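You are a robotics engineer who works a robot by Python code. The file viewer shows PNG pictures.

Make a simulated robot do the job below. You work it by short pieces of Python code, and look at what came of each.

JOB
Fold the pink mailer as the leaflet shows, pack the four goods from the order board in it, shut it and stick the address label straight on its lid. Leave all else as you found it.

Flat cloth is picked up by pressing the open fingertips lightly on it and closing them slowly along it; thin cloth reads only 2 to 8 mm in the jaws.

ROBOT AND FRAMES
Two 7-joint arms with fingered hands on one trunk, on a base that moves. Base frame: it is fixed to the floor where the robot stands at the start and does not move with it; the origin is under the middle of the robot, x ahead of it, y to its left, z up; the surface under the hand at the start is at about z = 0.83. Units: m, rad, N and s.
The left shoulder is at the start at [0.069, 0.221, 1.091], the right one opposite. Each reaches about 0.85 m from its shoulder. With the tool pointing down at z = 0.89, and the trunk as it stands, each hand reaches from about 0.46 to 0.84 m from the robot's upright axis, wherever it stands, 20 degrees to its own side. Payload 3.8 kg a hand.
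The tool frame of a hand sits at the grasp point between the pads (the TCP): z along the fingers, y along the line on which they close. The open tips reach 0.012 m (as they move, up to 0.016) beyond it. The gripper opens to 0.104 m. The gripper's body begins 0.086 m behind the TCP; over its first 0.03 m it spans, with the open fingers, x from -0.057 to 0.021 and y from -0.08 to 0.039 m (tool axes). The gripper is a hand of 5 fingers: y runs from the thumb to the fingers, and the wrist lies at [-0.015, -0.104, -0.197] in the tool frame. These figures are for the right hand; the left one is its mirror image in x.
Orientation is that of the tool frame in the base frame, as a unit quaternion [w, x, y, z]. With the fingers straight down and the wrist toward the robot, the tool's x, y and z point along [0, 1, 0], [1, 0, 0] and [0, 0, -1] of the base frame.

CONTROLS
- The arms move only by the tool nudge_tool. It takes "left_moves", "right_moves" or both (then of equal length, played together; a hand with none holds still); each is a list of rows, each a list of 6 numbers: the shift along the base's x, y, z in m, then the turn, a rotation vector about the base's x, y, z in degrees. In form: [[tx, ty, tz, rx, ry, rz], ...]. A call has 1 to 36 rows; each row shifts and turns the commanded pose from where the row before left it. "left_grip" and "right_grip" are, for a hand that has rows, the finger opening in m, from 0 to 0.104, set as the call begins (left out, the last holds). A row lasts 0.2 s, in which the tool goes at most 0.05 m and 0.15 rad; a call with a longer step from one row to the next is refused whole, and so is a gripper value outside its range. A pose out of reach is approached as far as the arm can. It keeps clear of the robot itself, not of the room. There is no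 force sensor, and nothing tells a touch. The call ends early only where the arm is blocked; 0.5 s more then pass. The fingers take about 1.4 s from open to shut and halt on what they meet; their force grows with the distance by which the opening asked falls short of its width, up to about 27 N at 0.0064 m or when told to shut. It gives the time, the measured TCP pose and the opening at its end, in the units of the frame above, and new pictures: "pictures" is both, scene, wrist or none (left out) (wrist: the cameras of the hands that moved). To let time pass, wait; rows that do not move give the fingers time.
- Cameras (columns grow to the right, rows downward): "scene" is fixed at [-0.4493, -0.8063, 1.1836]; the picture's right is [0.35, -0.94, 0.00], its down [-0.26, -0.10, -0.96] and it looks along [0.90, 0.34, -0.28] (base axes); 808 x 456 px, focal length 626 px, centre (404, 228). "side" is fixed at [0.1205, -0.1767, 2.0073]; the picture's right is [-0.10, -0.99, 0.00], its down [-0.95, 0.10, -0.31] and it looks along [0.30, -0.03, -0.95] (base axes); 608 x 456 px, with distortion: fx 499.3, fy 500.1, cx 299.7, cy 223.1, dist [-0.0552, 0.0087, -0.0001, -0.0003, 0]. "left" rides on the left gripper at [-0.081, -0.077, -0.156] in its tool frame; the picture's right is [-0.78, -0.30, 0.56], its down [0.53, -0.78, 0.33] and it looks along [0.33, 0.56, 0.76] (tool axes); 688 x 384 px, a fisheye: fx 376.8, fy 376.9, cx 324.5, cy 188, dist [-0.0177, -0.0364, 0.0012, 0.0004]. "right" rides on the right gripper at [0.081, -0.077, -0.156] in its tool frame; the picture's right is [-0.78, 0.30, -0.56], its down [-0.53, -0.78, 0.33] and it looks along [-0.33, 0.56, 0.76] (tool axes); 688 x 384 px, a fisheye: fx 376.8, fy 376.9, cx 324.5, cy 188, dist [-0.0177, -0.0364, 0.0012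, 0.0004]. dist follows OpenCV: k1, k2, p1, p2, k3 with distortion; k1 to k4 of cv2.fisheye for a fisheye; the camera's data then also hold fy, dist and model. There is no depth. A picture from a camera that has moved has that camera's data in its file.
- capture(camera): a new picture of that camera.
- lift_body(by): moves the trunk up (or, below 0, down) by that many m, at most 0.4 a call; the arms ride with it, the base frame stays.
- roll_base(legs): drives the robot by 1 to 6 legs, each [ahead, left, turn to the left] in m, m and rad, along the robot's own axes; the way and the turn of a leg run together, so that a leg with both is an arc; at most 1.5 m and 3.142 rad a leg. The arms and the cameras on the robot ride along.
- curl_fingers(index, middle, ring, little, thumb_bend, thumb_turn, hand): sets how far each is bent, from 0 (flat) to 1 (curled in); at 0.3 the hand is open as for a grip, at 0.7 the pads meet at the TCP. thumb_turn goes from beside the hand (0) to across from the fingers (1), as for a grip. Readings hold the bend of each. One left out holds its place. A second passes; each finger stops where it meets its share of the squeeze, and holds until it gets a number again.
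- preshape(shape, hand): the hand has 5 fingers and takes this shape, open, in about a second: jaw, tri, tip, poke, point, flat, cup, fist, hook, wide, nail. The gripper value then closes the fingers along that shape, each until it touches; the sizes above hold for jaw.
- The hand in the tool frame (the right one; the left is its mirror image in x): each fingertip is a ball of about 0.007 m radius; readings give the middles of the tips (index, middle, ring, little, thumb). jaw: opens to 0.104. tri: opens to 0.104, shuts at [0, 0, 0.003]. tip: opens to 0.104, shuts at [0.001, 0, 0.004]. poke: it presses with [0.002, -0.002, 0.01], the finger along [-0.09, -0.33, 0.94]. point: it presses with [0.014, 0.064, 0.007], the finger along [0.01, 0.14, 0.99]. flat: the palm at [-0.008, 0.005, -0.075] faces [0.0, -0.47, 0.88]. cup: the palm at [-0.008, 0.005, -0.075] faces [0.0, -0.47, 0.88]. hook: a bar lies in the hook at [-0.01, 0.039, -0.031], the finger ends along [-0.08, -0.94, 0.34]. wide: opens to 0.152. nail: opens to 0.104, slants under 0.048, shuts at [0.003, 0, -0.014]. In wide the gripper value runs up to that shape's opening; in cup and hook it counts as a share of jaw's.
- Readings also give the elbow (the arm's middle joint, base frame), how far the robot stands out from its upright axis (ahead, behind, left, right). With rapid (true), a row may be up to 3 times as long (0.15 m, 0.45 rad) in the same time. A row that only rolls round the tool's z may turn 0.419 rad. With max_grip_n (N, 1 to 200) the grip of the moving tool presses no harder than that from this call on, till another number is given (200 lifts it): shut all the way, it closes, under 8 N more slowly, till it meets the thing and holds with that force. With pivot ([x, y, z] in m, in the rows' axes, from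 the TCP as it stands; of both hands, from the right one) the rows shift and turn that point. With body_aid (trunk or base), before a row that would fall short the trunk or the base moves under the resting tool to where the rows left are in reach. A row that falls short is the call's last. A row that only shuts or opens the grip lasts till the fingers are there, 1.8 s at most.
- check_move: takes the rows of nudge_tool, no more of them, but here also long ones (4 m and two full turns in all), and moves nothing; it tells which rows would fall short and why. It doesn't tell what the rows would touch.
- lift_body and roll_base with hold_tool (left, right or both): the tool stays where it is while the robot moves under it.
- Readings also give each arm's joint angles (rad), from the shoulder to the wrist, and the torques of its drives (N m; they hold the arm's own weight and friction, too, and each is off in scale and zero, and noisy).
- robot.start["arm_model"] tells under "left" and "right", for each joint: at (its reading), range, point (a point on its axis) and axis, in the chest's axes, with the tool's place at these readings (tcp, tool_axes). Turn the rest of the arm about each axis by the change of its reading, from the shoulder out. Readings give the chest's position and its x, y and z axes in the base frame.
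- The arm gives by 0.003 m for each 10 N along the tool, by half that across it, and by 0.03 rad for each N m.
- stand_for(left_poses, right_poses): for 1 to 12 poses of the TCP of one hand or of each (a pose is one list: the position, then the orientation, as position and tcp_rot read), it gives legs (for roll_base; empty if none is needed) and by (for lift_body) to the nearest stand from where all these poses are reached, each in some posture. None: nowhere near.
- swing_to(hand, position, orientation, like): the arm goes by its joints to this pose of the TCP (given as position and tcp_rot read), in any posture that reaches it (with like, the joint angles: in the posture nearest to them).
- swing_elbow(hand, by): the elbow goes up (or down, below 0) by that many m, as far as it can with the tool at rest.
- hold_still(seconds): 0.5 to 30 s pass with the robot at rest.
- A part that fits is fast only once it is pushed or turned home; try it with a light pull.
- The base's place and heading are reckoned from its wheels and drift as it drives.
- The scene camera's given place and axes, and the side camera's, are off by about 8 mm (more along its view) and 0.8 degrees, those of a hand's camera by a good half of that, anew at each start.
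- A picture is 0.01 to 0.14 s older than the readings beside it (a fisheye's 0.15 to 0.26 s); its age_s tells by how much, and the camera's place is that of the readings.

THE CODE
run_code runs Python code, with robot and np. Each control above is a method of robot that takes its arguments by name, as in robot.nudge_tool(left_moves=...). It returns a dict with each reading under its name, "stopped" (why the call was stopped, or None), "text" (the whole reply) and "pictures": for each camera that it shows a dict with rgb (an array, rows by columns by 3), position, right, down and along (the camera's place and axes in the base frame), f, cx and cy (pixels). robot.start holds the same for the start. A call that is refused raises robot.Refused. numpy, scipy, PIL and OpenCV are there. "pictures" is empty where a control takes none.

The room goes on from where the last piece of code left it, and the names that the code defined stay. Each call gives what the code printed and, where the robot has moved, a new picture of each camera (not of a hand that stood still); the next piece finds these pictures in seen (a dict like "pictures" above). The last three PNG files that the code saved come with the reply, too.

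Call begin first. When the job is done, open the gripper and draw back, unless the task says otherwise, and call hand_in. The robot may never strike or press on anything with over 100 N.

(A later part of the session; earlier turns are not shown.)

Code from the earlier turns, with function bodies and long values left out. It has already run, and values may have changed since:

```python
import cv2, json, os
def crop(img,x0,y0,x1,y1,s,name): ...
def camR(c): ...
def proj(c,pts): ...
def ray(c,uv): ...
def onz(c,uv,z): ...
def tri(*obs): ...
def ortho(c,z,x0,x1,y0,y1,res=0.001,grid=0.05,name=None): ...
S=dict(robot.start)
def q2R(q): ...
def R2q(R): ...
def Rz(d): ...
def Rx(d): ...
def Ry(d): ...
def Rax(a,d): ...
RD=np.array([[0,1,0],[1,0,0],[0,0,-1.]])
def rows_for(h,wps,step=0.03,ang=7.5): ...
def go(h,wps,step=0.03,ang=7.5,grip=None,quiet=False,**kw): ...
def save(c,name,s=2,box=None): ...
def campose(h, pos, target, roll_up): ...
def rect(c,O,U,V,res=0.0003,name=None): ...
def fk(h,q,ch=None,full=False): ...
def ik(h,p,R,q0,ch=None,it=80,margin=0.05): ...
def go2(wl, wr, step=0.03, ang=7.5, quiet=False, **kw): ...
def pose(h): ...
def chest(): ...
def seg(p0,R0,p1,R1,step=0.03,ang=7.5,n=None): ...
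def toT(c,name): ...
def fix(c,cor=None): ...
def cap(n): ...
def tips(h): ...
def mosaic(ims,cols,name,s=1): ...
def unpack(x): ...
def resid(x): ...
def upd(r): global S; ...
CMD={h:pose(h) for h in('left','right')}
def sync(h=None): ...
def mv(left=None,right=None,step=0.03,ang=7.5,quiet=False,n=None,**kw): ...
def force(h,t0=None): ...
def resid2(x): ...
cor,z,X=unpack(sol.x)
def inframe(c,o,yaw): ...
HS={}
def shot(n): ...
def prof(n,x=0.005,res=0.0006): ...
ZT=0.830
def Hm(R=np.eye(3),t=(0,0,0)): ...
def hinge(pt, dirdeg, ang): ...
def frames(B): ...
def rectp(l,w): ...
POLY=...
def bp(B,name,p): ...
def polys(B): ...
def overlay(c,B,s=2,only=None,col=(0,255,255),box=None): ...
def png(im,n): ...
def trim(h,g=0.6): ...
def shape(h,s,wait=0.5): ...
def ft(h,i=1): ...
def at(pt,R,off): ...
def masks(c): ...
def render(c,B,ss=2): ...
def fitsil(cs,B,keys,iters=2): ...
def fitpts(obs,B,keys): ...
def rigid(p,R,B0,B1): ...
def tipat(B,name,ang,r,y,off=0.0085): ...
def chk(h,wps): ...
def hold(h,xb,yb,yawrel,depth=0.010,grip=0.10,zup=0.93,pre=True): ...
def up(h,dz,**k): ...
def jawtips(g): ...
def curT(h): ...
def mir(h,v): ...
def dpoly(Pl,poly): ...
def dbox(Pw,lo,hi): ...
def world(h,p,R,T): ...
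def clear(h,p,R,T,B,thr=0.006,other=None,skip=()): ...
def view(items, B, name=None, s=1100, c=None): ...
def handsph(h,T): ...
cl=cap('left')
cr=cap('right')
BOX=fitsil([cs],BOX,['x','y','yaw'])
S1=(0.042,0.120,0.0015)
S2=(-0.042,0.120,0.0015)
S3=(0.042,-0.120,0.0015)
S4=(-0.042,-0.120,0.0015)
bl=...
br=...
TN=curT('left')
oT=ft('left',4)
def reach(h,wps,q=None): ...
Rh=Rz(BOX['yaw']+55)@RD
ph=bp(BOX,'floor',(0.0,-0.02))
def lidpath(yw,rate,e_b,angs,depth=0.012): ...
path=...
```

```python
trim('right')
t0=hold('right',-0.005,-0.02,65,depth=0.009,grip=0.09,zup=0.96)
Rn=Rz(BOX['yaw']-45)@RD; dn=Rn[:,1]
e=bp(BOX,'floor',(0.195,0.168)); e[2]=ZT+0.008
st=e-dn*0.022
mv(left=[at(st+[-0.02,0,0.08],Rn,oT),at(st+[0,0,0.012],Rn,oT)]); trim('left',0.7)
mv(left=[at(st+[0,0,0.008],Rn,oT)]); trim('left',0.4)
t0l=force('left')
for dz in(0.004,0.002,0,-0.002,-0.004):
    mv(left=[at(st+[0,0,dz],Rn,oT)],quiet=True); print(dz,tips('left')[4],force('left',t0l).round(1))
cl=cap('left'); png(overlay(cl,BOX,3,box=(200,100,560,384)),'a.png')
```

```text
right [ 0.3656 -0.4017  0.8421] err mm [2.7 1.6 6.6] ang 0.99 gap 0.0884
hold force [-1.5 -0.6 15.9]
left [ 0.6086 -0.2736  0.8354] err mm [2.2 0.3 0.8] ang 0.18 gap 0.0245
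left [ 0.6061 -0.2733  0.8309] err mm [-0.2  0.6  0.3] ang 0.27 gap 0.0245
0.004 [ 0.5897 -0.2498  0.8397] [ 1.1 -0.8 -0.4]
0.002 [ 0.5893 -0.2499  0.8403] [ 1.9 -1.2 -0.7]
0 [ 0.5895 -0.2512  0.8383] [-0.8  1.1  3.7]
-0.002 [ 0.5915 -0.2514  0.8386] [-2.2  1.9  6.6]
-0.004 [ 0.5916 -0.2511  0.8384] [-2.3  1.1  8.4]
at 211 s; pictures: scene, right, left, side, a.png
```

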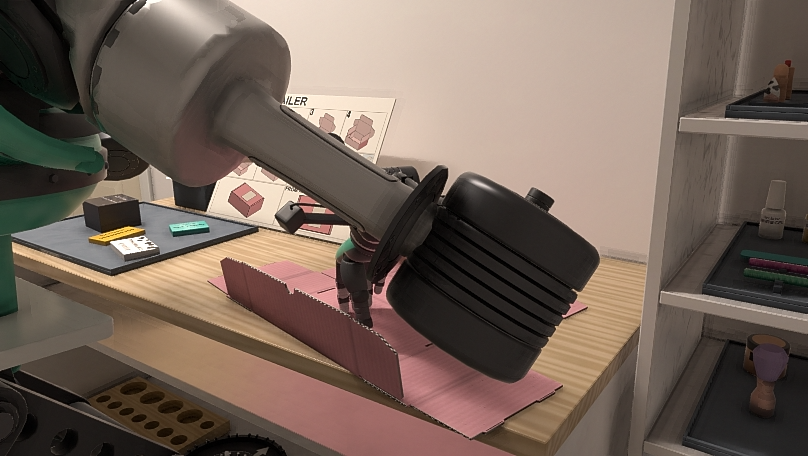

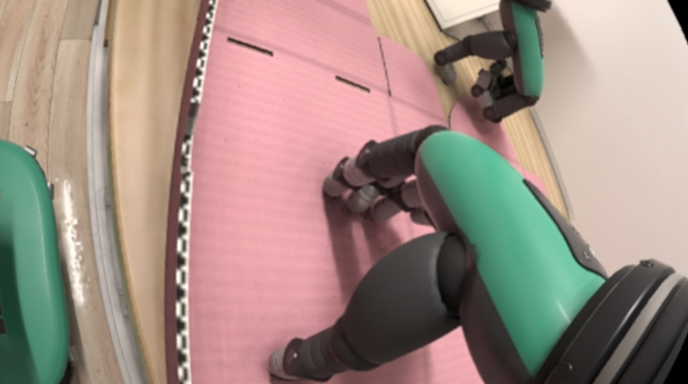

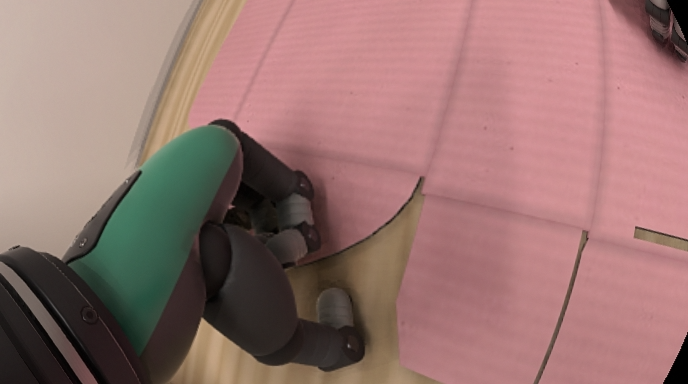

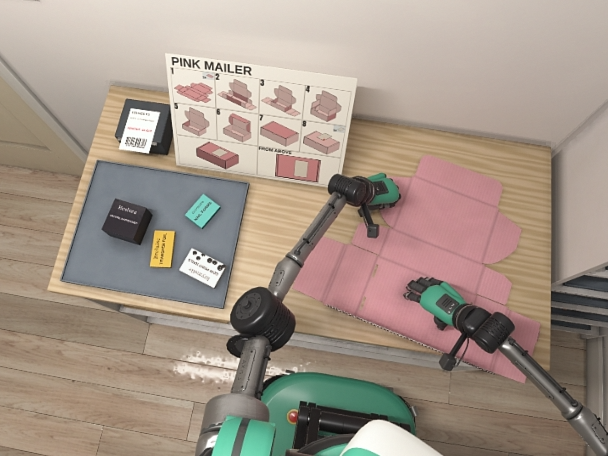

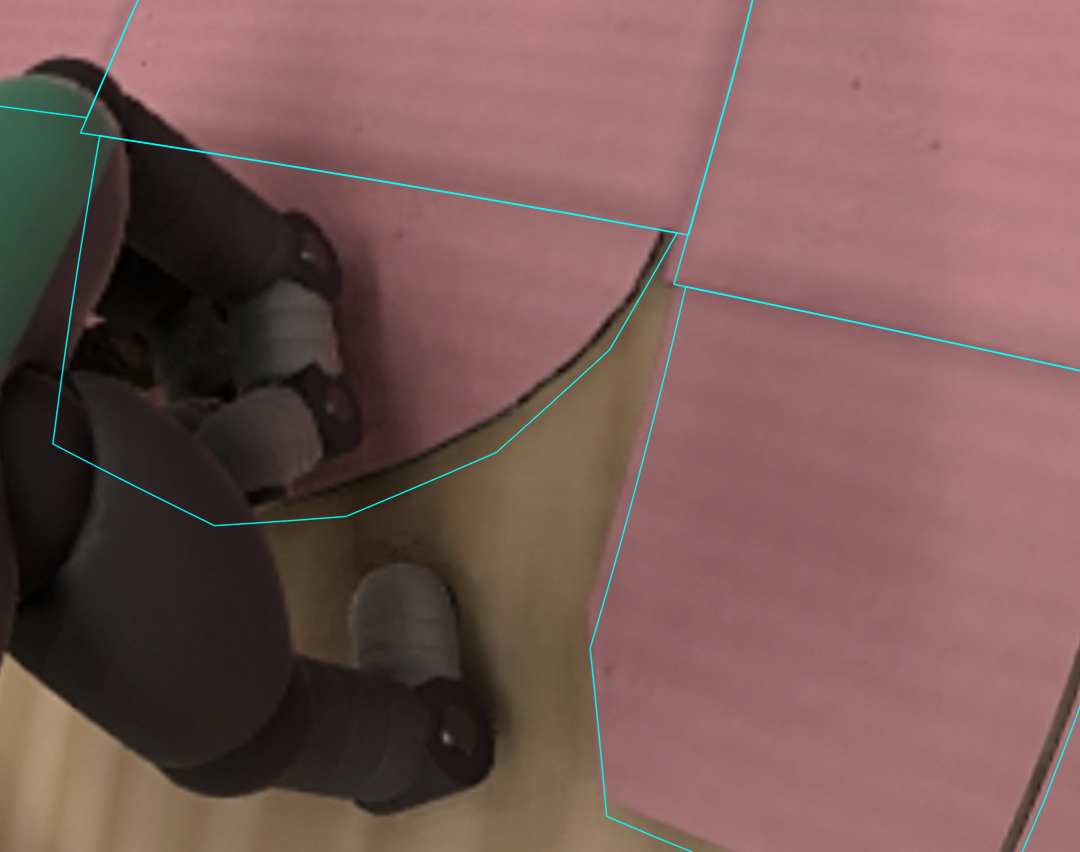

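```python
wing=[(0,0.003),(0.018,0.0095),(0.036,0.0225),(0.055,0.046),(0.069,0.074),(0.069,0.122),(0,0.147)]
for s,k in((1,'L'),(-1,'R')): POLY['wing'+k]=[(a,-s*b) for a,b in wing]
ims=[]
for d in(0.012,0.020,0.026,0.032,0.038):
    mv(left=[at(st+dn*d+[0,0,-0.0015],Rn,oT)],quiet=True,step=0.004); print(d,tips('left')[4],((pose('left')[0]-CMD['left'][0])*1000).round(1),force('left',t0l).round(1))
    cl=cap('left'); ims.append(overlay(cl,BOX,2,box=(230,160,480,384)))
mosaic(ims,3,'a.png')
```

```text
0.012 [ 0.5961 -0.2599  0.8389] [-0.4 -0.5  2.4] [-0.9  2.5  5.6]
0.02 [ 0.5993 -0.2672  0.8392] [-1.4 -1.   2.7] [1.  0.3 3.8]
0.026 [ 0.6005 -0.2707  0.8379] [-2.  -0.1  2.3] [-1.5  4.4  3.3]
0.032 [ 0.6045 -0.2766  0.8388] [-1.1 -0.8  3.2] [-1.5  3.3  2.3]
MSG: ['left hand out of reach, approached as far as the arm can: row 1 (row 1: the arm is stretched; short by 0.003 m and 0.0 rad)']
left [ 0.6218 -0.302   0.8242] err mm [-4.3  4.4  3.1] ang 0.35 gap 0.0249
Traceback (most recent call last):
  File "code41", line 6, in <module>
    mv(left=[at(st+dn*d+[0,0,-0.0015],Rn,oT)],quiet=True,step=0.004); print(d,tips('left')[4],((pose('left')[0]-CMD['left'][0])*1000).round(1),force('left',t0l).round(1))
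    ~~^^^^^^^^^^^^^^^^^^^^^^^^^^^^^^^^^^^^^^^^^^^^^^^^^^^^^^^^^^^^^^
  File "code17", line 35, in mv
    if bad: raise RuntimeError('move fell short or was stopped')
            ^^^^^^^^^^^^^^^^^^^^^^^^^^^^^^^^^^^^^^^^^^^^^^^^^^^^
RuntimeError: move fell short or was stopped
at 215 s; pictures: scene, left, side
```

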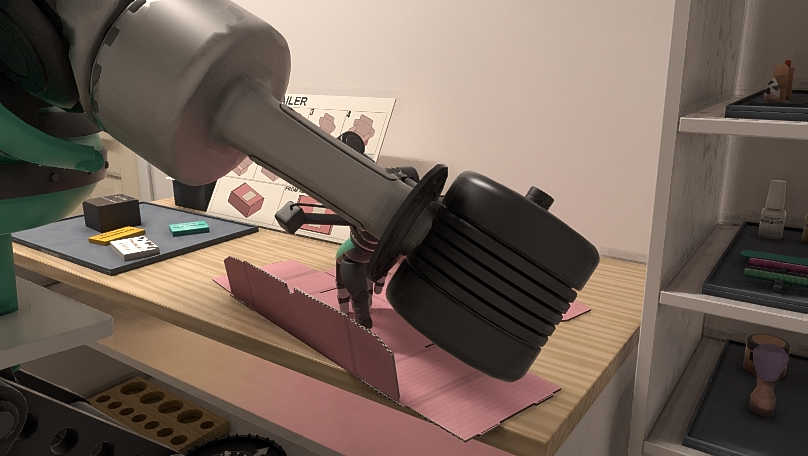

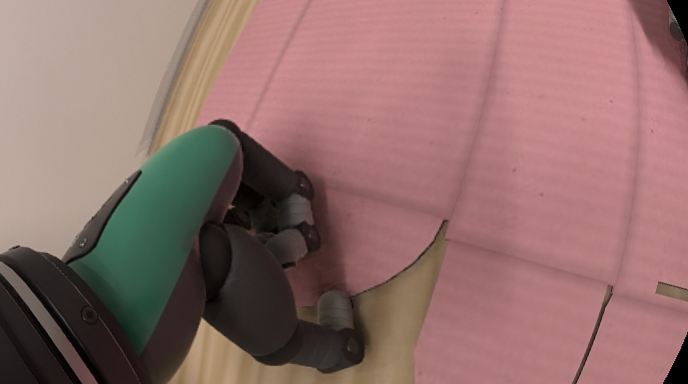

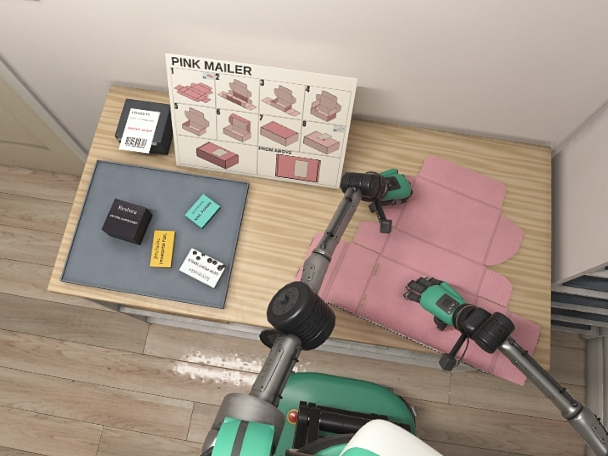

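```python
cl=cap('left'); cr=cap('right')
mosaic(ims,2,'a.png')
save(cr,'b.png',7,box=(410,10,540,140))
save(HS['nail45'],'c.png',9,box=(400,140,540,240))
```

```text
at 215 s; pictures: a.png, b.png, c.png
```

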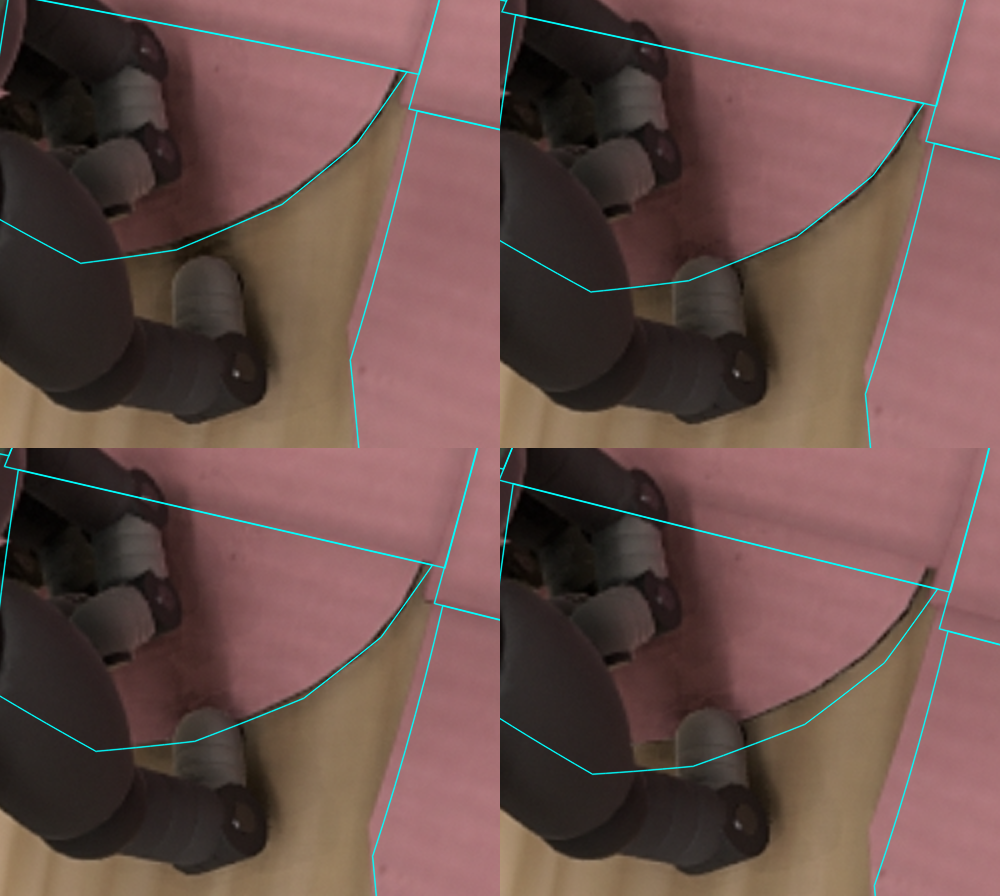

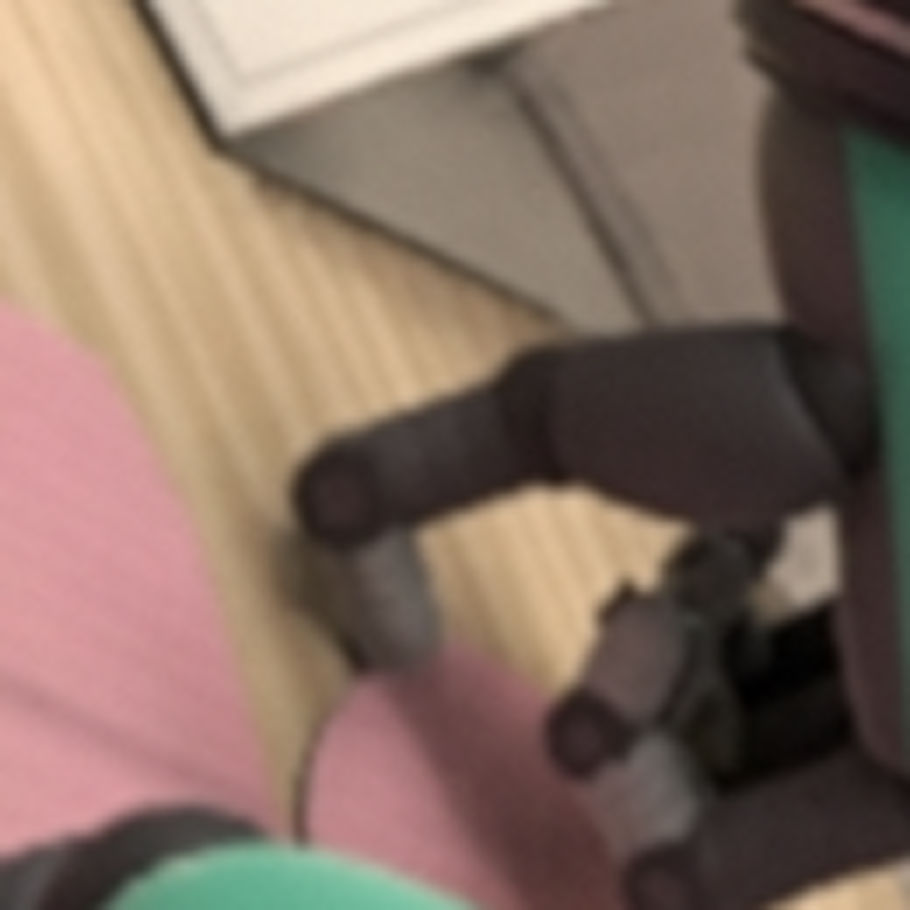

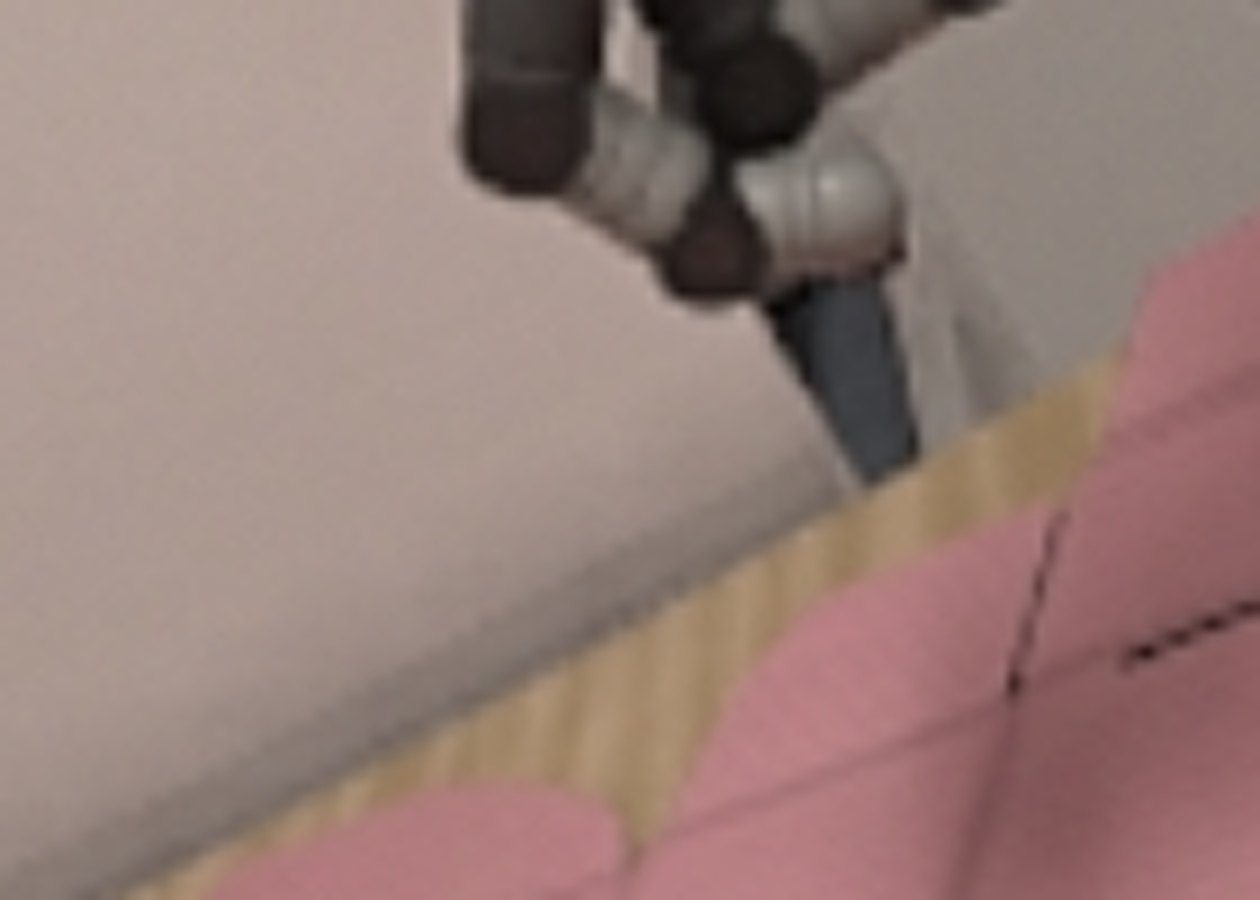

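```python
ims=[]
p0=tips('left')[4].copy()
for k,(dz,d) in enumerate(((0.003,0.0),(0.007,0.001),(0.012,0.003),(0.018,0.005))):
    mv(left=[at(p0+dn*d+[0,0,dz],Rn,oT)],quiet=True,step=0.003); print(dz,tips('left')[4],((pose('left')[0]-CMD['left'][0])*1000).round(1),force('left',t0l).round(1))
    cr=cap('right'); ims.append(cv2.resize(cr['rgb'][10:140,410:540],None,fx=3.5,fy=3.5,interpolation=cv2.INTER_CUBIC))
mosaic(ims,4,'a.png')
```

```text
0.003 [ 0.6048 -0.2754  0.8398] [ 0.6 -0.5 -1.5] [1.9 2.1 1.4]
0.007 [ 0.6035 -0.276   0.8393] [-1.4 -0.  -4.5] [ 0.8  2.5 -0.4]
0.012 [ 0.6041 -0.2803  0.8463] [-0.9 -2.5 -3.4] [ 0.8 -1.  -1.6]
0.018 [ 0.6072 -0.2835  0.8526] [ 0.3 -2.4 -3.3] [ 1.4 -0.8 -1.1]
at 218 s; pictures: scene, left, side, a.png
```

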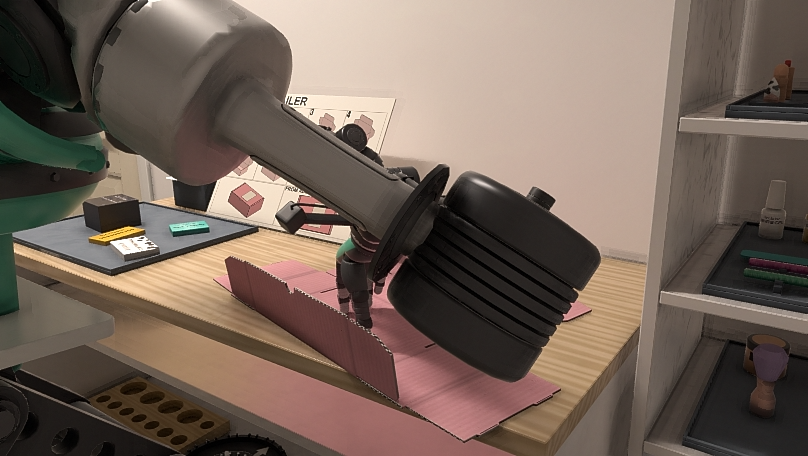

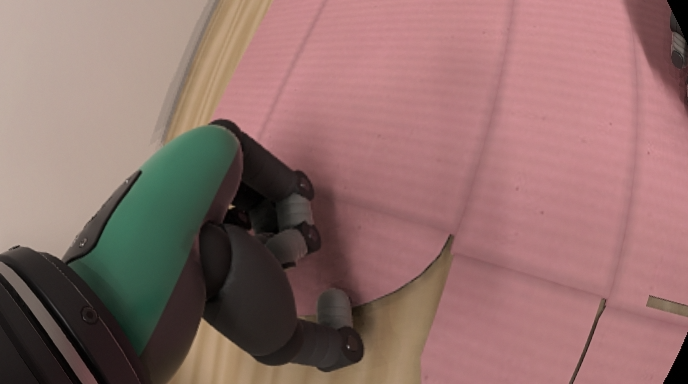

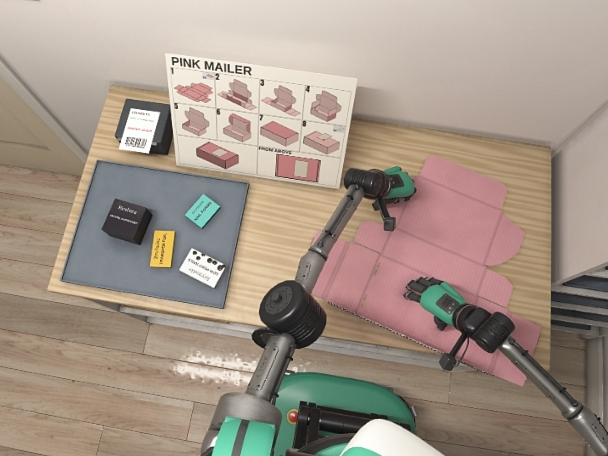

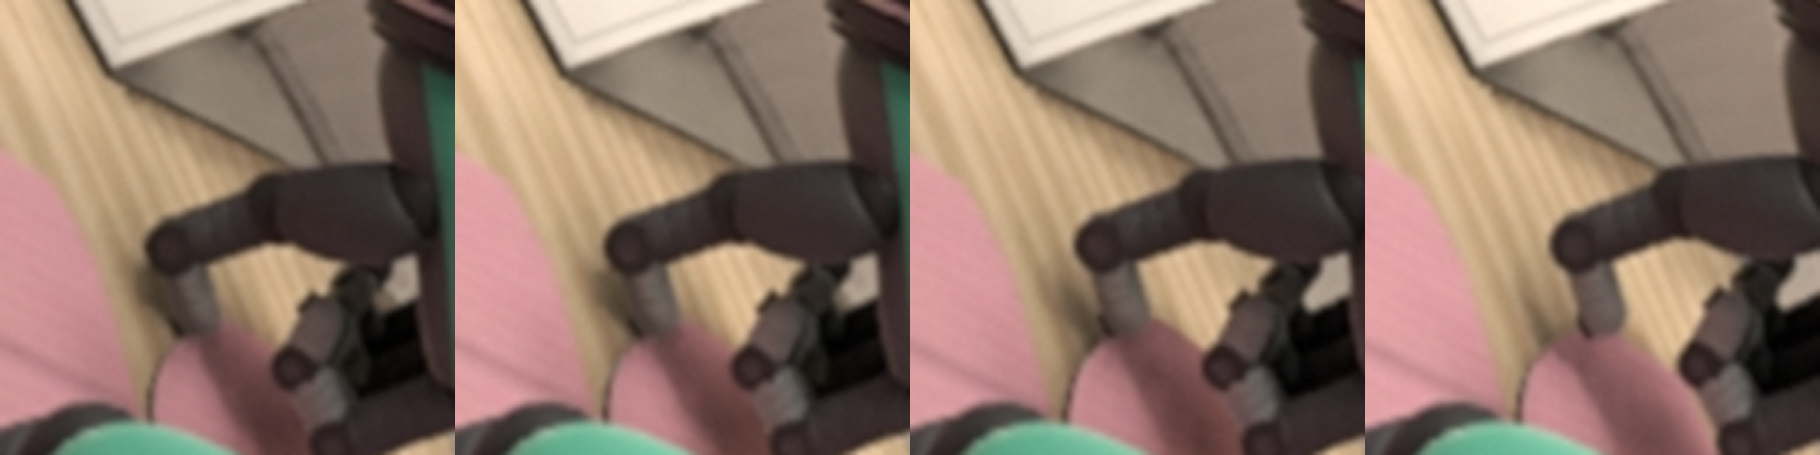

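```python
mv(left=[(CMD['left'][0]+[-0.02,0.02,0.05],None),([0.42,-0.16,0.99],Rz(-35)@RD)]); trim('left',0.9)
up('right',0.125); mv(right=[([0.38,-0.56,1.03],Rz(20)@RD)]); trim('right')
shape('left','jaw',0); mv(left=[(None,None)],left_grip=0.04); trim('left')
cs=cap('side'); BOX=fitsil([cs],BOX,['x','y','yaw'])
TJ=curT('left'); oI=ft('left',0)
Rg=Rz(BOX['yaw']-12)@RD; pi_=bp(BOX,'floor',(-0.079+0.014,0.085)); pi_[2]=0.8435
w=at(pi_,Rg,oI); print(clear('left',*w,TJ,BOX))
w2=at(pi_+[-0.10,0.0,0],Rz(-15)@RD,oI)
chk('left',[(w[0]+[0,0,0.11],Rg),w,w2])
```

```text
left [ 0.4181 -0.1591  0.9863] err mm [-1.9  0.9 -3.7] ang 0.2 gap 0.0243
right [ 0.3829 -0.5607  1.0321] err mm [ 2.9 -0.7  2.1] ang 0.32 gap 0.0906
left [ 0.4181 -0.1603  0.9869] err mm [-0.2 -1.1  0.2] ang 0.02 gap 0.0392
{'x': 0.376, 'y': -0.3833, 'yaw': -15.9293} it 10 err 235.6
{'index_tip/floor': 3, 'middle_tip/floor': 4}
['every row is in reach']
at 227 s; pictures: scene, right, left, side
```

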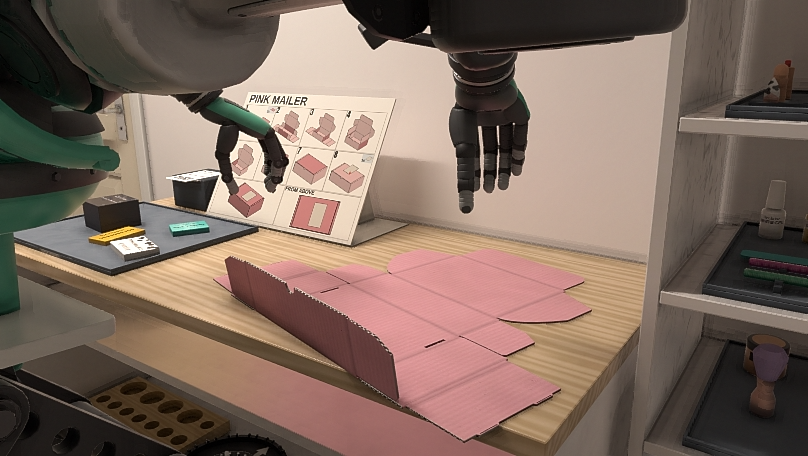

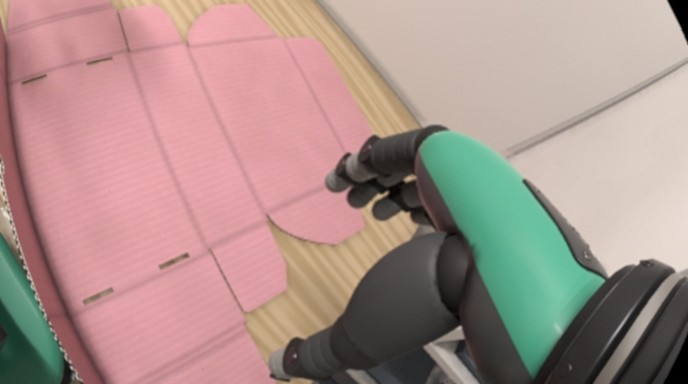

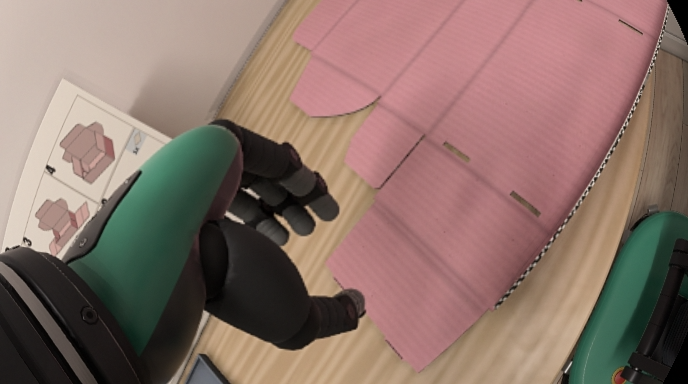

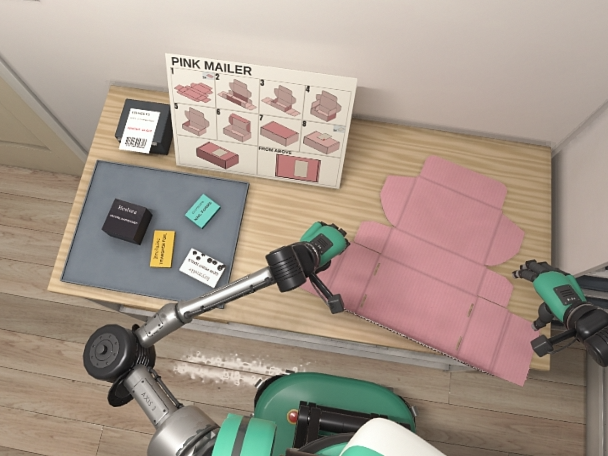

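```python
pi_=bp(BOX,'floor',(-0.079+0.014,0.10)); pi_[2]=0.8440
w=at(pi_,Rg,oI)
mv(left=[(w[0]+[0,0,0.11],Rg),(w[0]+[0,0,0.02],Rg)]); trim('left')
mv(left=[w])
mv(left=[at(pi_+[-0.06,0.0,0],Rz(-20)@RD,oI)],step=0.01)
cs=cap('side'); BOX=fitsil([cs],dict(BOX,x=0.335,yaw=-8),['x','y','yaw'])
mv(left=[at(pi_+[-0.105,0.0,0],Rz(-15)@RD,oI)],step=0.01)
cs=cap('side'); BOX=fitsil([cs],dict(BOX,x=BOX['x']-0.035,yaw=BOX['yaw']+5),['x','y','yaw']); png(overlay(cs,BOX,2,box=(260,140,580,420)),'a.png')
```

```text
left [ 0.3227 -0.2535  0.8703] err mm [ 2.7 -1.7  2.2] ang 0.14 gap 0.0392
left [ 0.3219 -0.2542  0.8464] err mm [ 2.  -2.4 -1.7] ang 0.14 gap 0.0392
left [ 0.2565 -0.2555  0.8477] err mm [-1.2 -0.6 -0.4] ang 0.57 gap 0.0404
{'x': 0.3372, 'y': -0.3791, 'yaw': -9.0965} it 13 err 197.6
left [ 0.2118 -0.2579  0.847 ] err mm [ 0.2 -0.9 -1.1] ang 0.42 gap 0.0398
{'x': 0.302, 'y': -0.3737, 'yaw': -3.4623} it 20 err 173.7
at 233 s; pictures: scene, left, side, a.png
```

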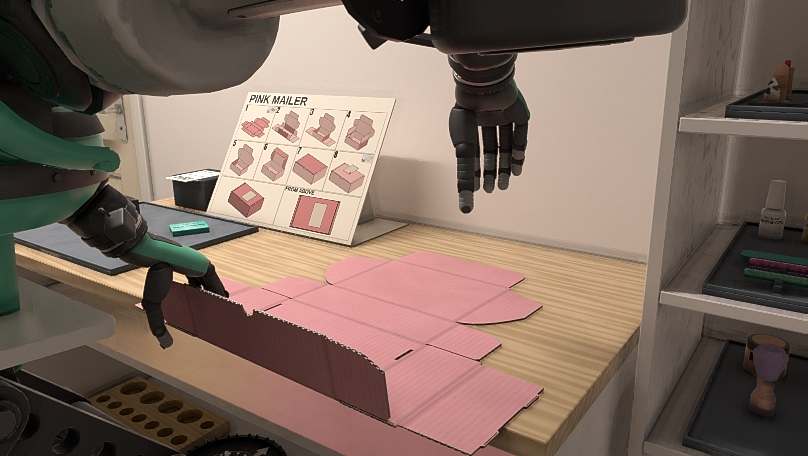

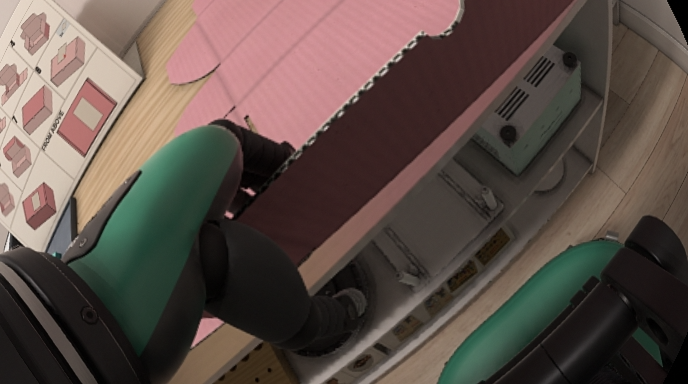

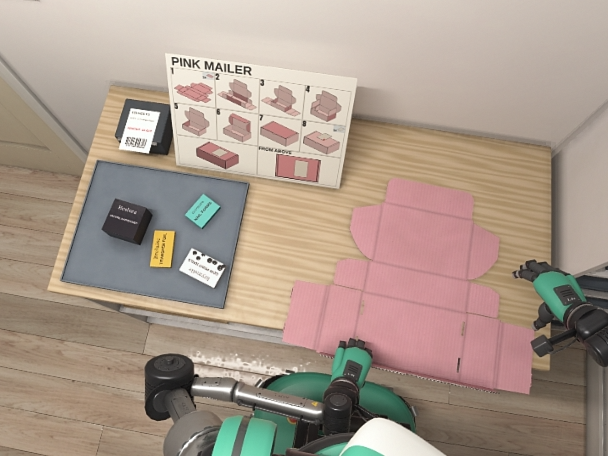

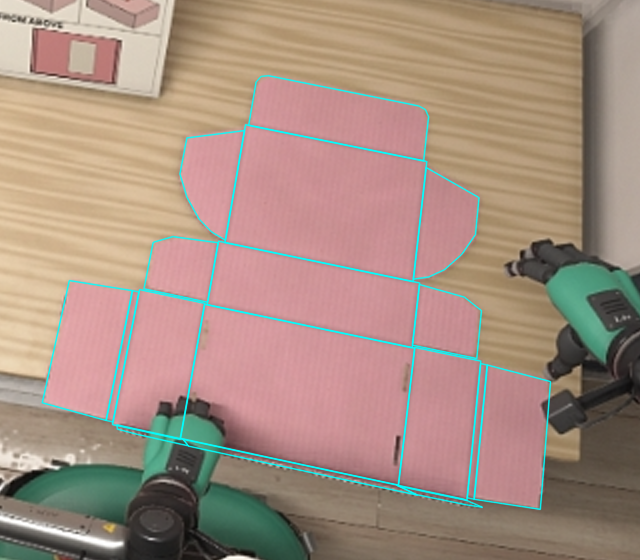

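```python
cc=cap('scene'); cl=cap('left')
b=fitpts([(cc,'eFR',(0.077,-0.061),(386,380))],BOX,['front'])
mv(left=[(CMD['left'][0]+[0.004,0,0],None)],quiet=True)
ims=[overlay(cc,b,2,box=(130,220,560,456))]
for dz in(-0.007,-0.003,-0.003):
    mv(left=[(CMD['left'][0]+[0,0,dz],None)],quiet=True,step=0.003); print(tips('left')[:2])
    cc=cap('scene'); ims.append(overlay(cc,b,2,box=(130,220,560,456),only=['floor','lid','wingR']))
mosaic(ims,2,'a.png')
```

```text
{'front': 78.9217} res [-2.6 -3.7]
[[ 0.2396 -0.2703  0.8385]
 [ 0.2446 -0.2538  0.8392]]
[[ 0.2403 -0.2717  0.8361]
 [ 0.2453 -0.2552  0.8368]]
[[ 0.2417 -0.2703  0.8322]
 [ 0.2466 -0.2538  0.8329]]
at 236 s; pictures: scene, left, side, a.png
```

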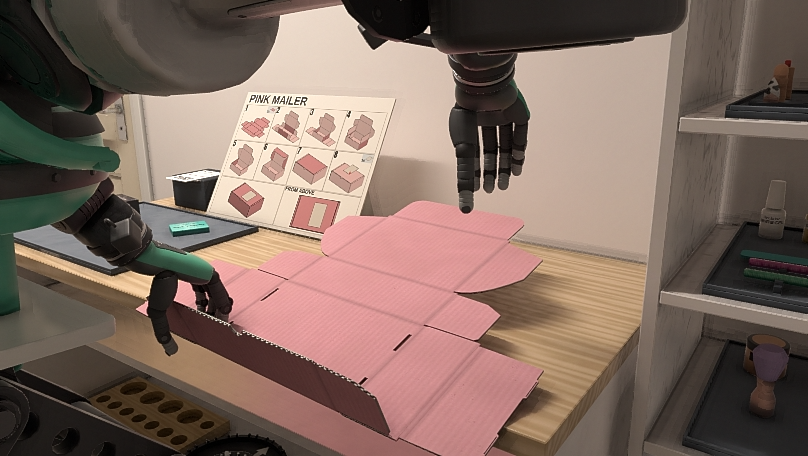

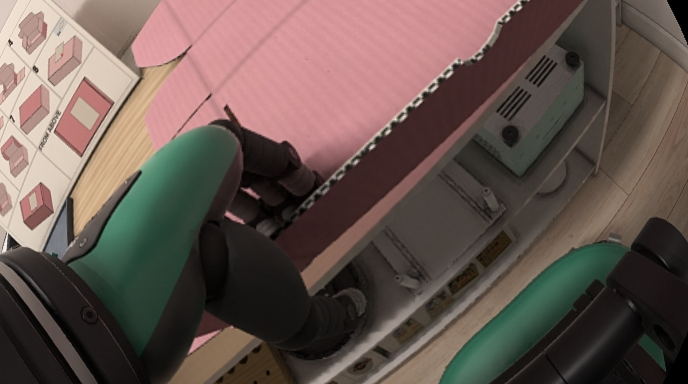

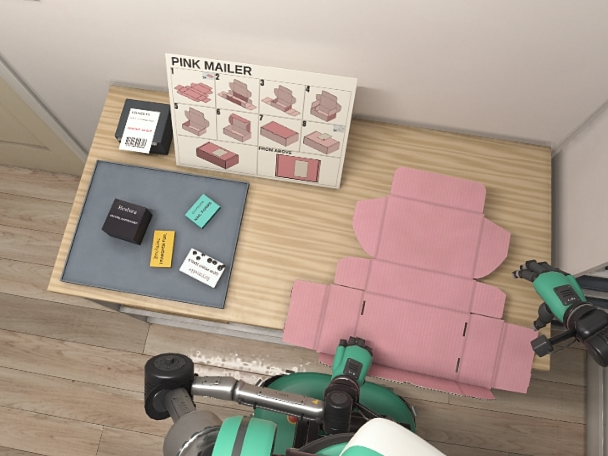

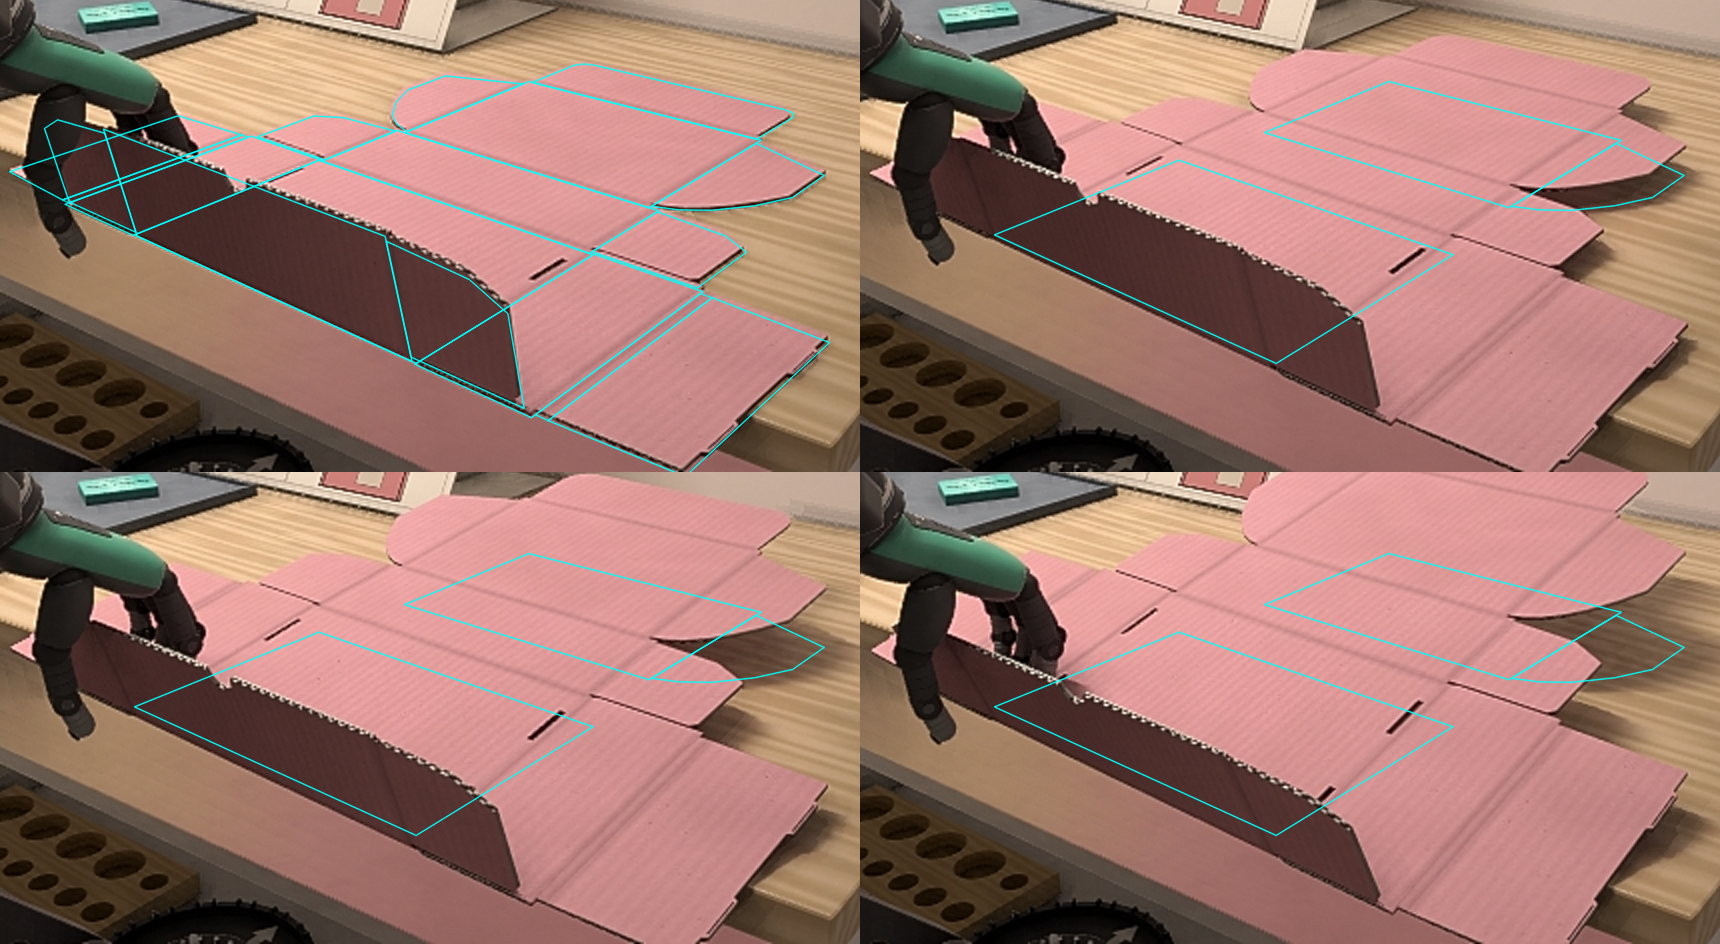

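```python
_frames=frames
def frames(B):
    F=_frames(B); t=B.get('tilt',0)
    if t:
        M=Hm(t=(0.272,0,ZT))@Hm(Ry(-t))@Hm(t=(-0.272,0,-ZT)); F={k:M@v for k,v in F.items()}
    return F
BOX['front']=78; BOX['tilt']=0
cs=cap('side'); cc=cap('scene'); cr=cap('right')
BT=fitpts([(cc,'wingR',(0.069,0.122),(542,261)),(cc,'wingR',(0,0.003),(457,293)),(cc,'eBR',(0.077,0.003),(479,343)),(cc,'inR',(0.076,0.073),(543,370)),(cc,'floor',S3,(403,342)),(cc,'floor',S1,(270,294)),
  (cs,'floor',S1,(364,308)),(cs,'floor',S3,(464,329)),(cs,'wingR',(0.069,0.122),(510,233)),(cs,'wingL',(0.069,-0.122),(358,199))],dict(BOX,tilt=15),['x','y','yaw','tilt','back'])
shape('right','nail',0.5); mv(right=[(None,None)],right_grip=0.045); trim('right')
upd(robot.curl_fingers(index=0.95,hand='right')); upd(robot.hold_still(seconds=0.5)); TNr=curT('right'); oTr=ft('right',4); print(TNr)
png(overlay(cr,BT),'a.png')
```

```text
{'x': 0.304, 'y': -0.3738, 'yaw': -3.5476, 'tilt': 16.0596, 'back': -3.4123} res [ 0.6  0.5 -2.7 -1.3 -1.  -0.2  1.9  1.7  0.2  0.2  0.4 -0.7 -1.2 -1.3  1.2 -0.6  0.7 -0.2 -1.8  1.5]
right [ 0.3827 -0.5605  1.032 ] err mm [ 0.9 -0.1  0.7] ang 0.1 gap 0.0432
[[ 0.005  -0.0091 -0.0447]
 [-0.0087 -0.0041 -0.0474]
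 [-0.0259 -0.0067 -0.0547]
 [-0.0371 -0.0086 -0.0619]
 [ 0.0017 -0.0295 -0.0143]]
at 240 s; pictures: scene, right, side, a.png
```

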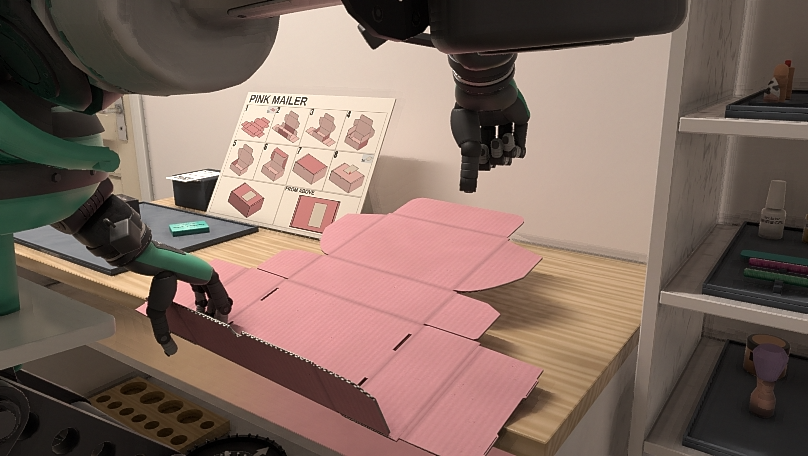

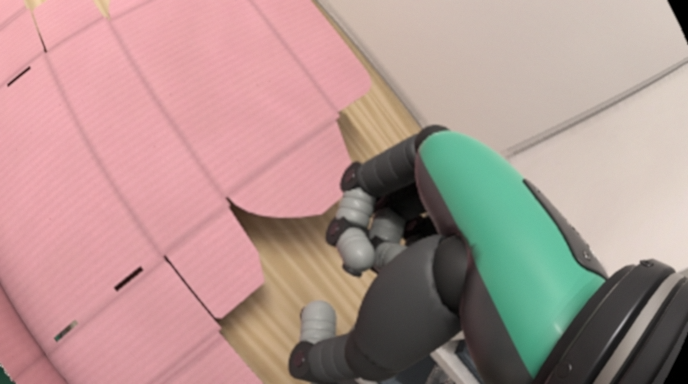

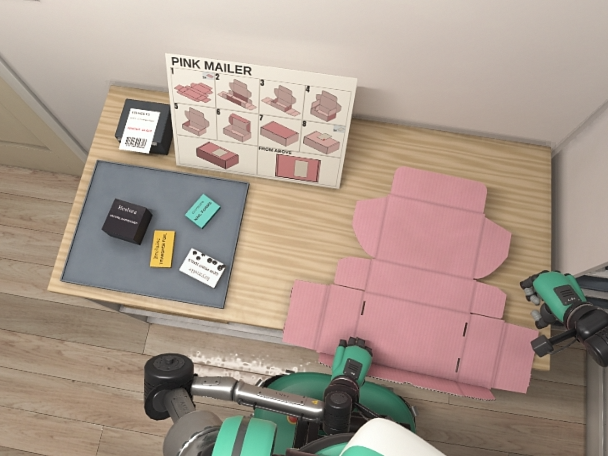

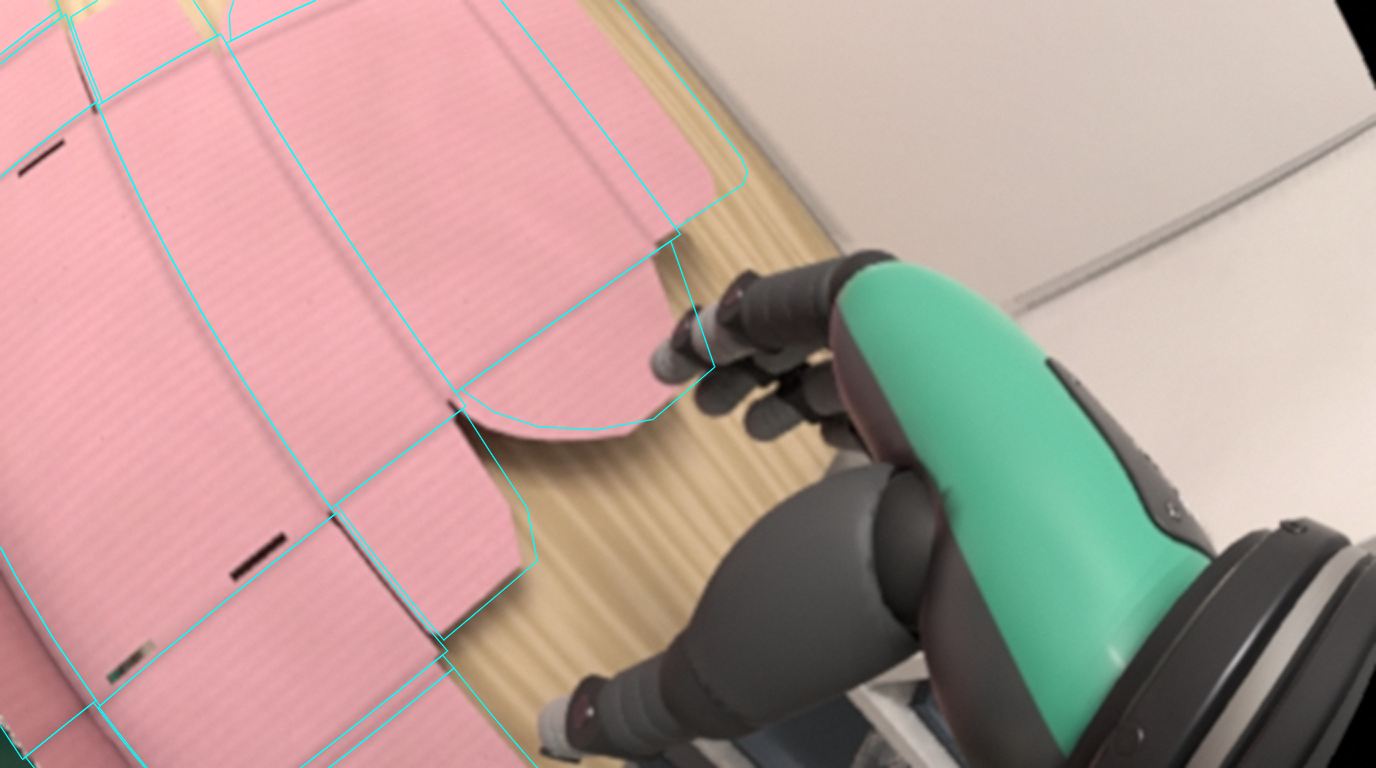

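```python
h2=lambda a,b:((a-0.5)/2,(b-0.5)/2)
ob=[(cc,'wingR',(0.069,0.122),(542,261)),(cc,'wingR',(0,0.003),(457,293)),(cc,'eBR',(0.077,0.003),(479,343)),(cc,'inR',(0.076,0.073),(543,370)),(cc,'floor',S3,(403,342)),(cc,'floor',S1,(270,294)),
  (cs,'floor',S1,(364,308)),(cs,'floor',S3,(464,329)),(cs,'wingR',(0.069,0.122),(510,233)),(cs,'wingL',(0.069,-0.122),(358,199)),
  (cr,'floor',S3,h2(258,556)),(cr,'floor',S1,h2(41,158)),(cr,'floor',S4,h2(130,662)),(cr,'wingR',(0,0.003),h2(450,402)),(cr,'lid',(0.155,-0.112),h2(655,244)),(cr,'eBR',(0.077,0.061),h2(521,567))]
BT=fitpts(ob,BT,['x','y','yaw','tilt','back','lid'])
BT2=fitpts(ob[10:],BT,['x','y','yaw','tilt','back'])
print(bp(BT,'wingR',(0.058,0.052)),bp(BT2,'wingR',(0.058,0.052)))
print(tri((cc,(457,293)),(cr,h2(450,402))),bp(BT,'wingR',(0,0.003)))
```

```text
{'x': 0.3008, 'y': -0.3744, 'yaw': -3.6987, 'tilt': 17.6986, 'back': -9.0131, 'lid': 1.6867} res [ 0.4  7.  -3.4  2.2 -2.2  0.3  0.9  2.7 -1.3  1.  -1.1 -0.6 -1.   0.1  1.5  1.2 -0.3  1.9 -1.7  3.4  0.3  1.2 -0.7 -3.8  1.7 -0.7  2.1 -2.8  5.7 -1.5  4.9
  0.4]
{'x': 0.2992, 'y': -0.3736, 'yaw': -3.5204, 'tilt': 10.9615, 'back': -1.8859} res [-0.2  0.7  0.2  0.4 -0.  -0.3 -1.3 -1.1  0.6  0.9  0.8 -0.5]
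[ 0.4925 -0.5605  0.882 ] [ 0.4942 -0.5592  0.8717]
(array([ 0.4445, -0.5029,  0.8784]), array([0.0032, 0.0032])) [ 0.4479 -0.4995  0.8743]
at 240 s; pictures: none, as the robot has not moved
```

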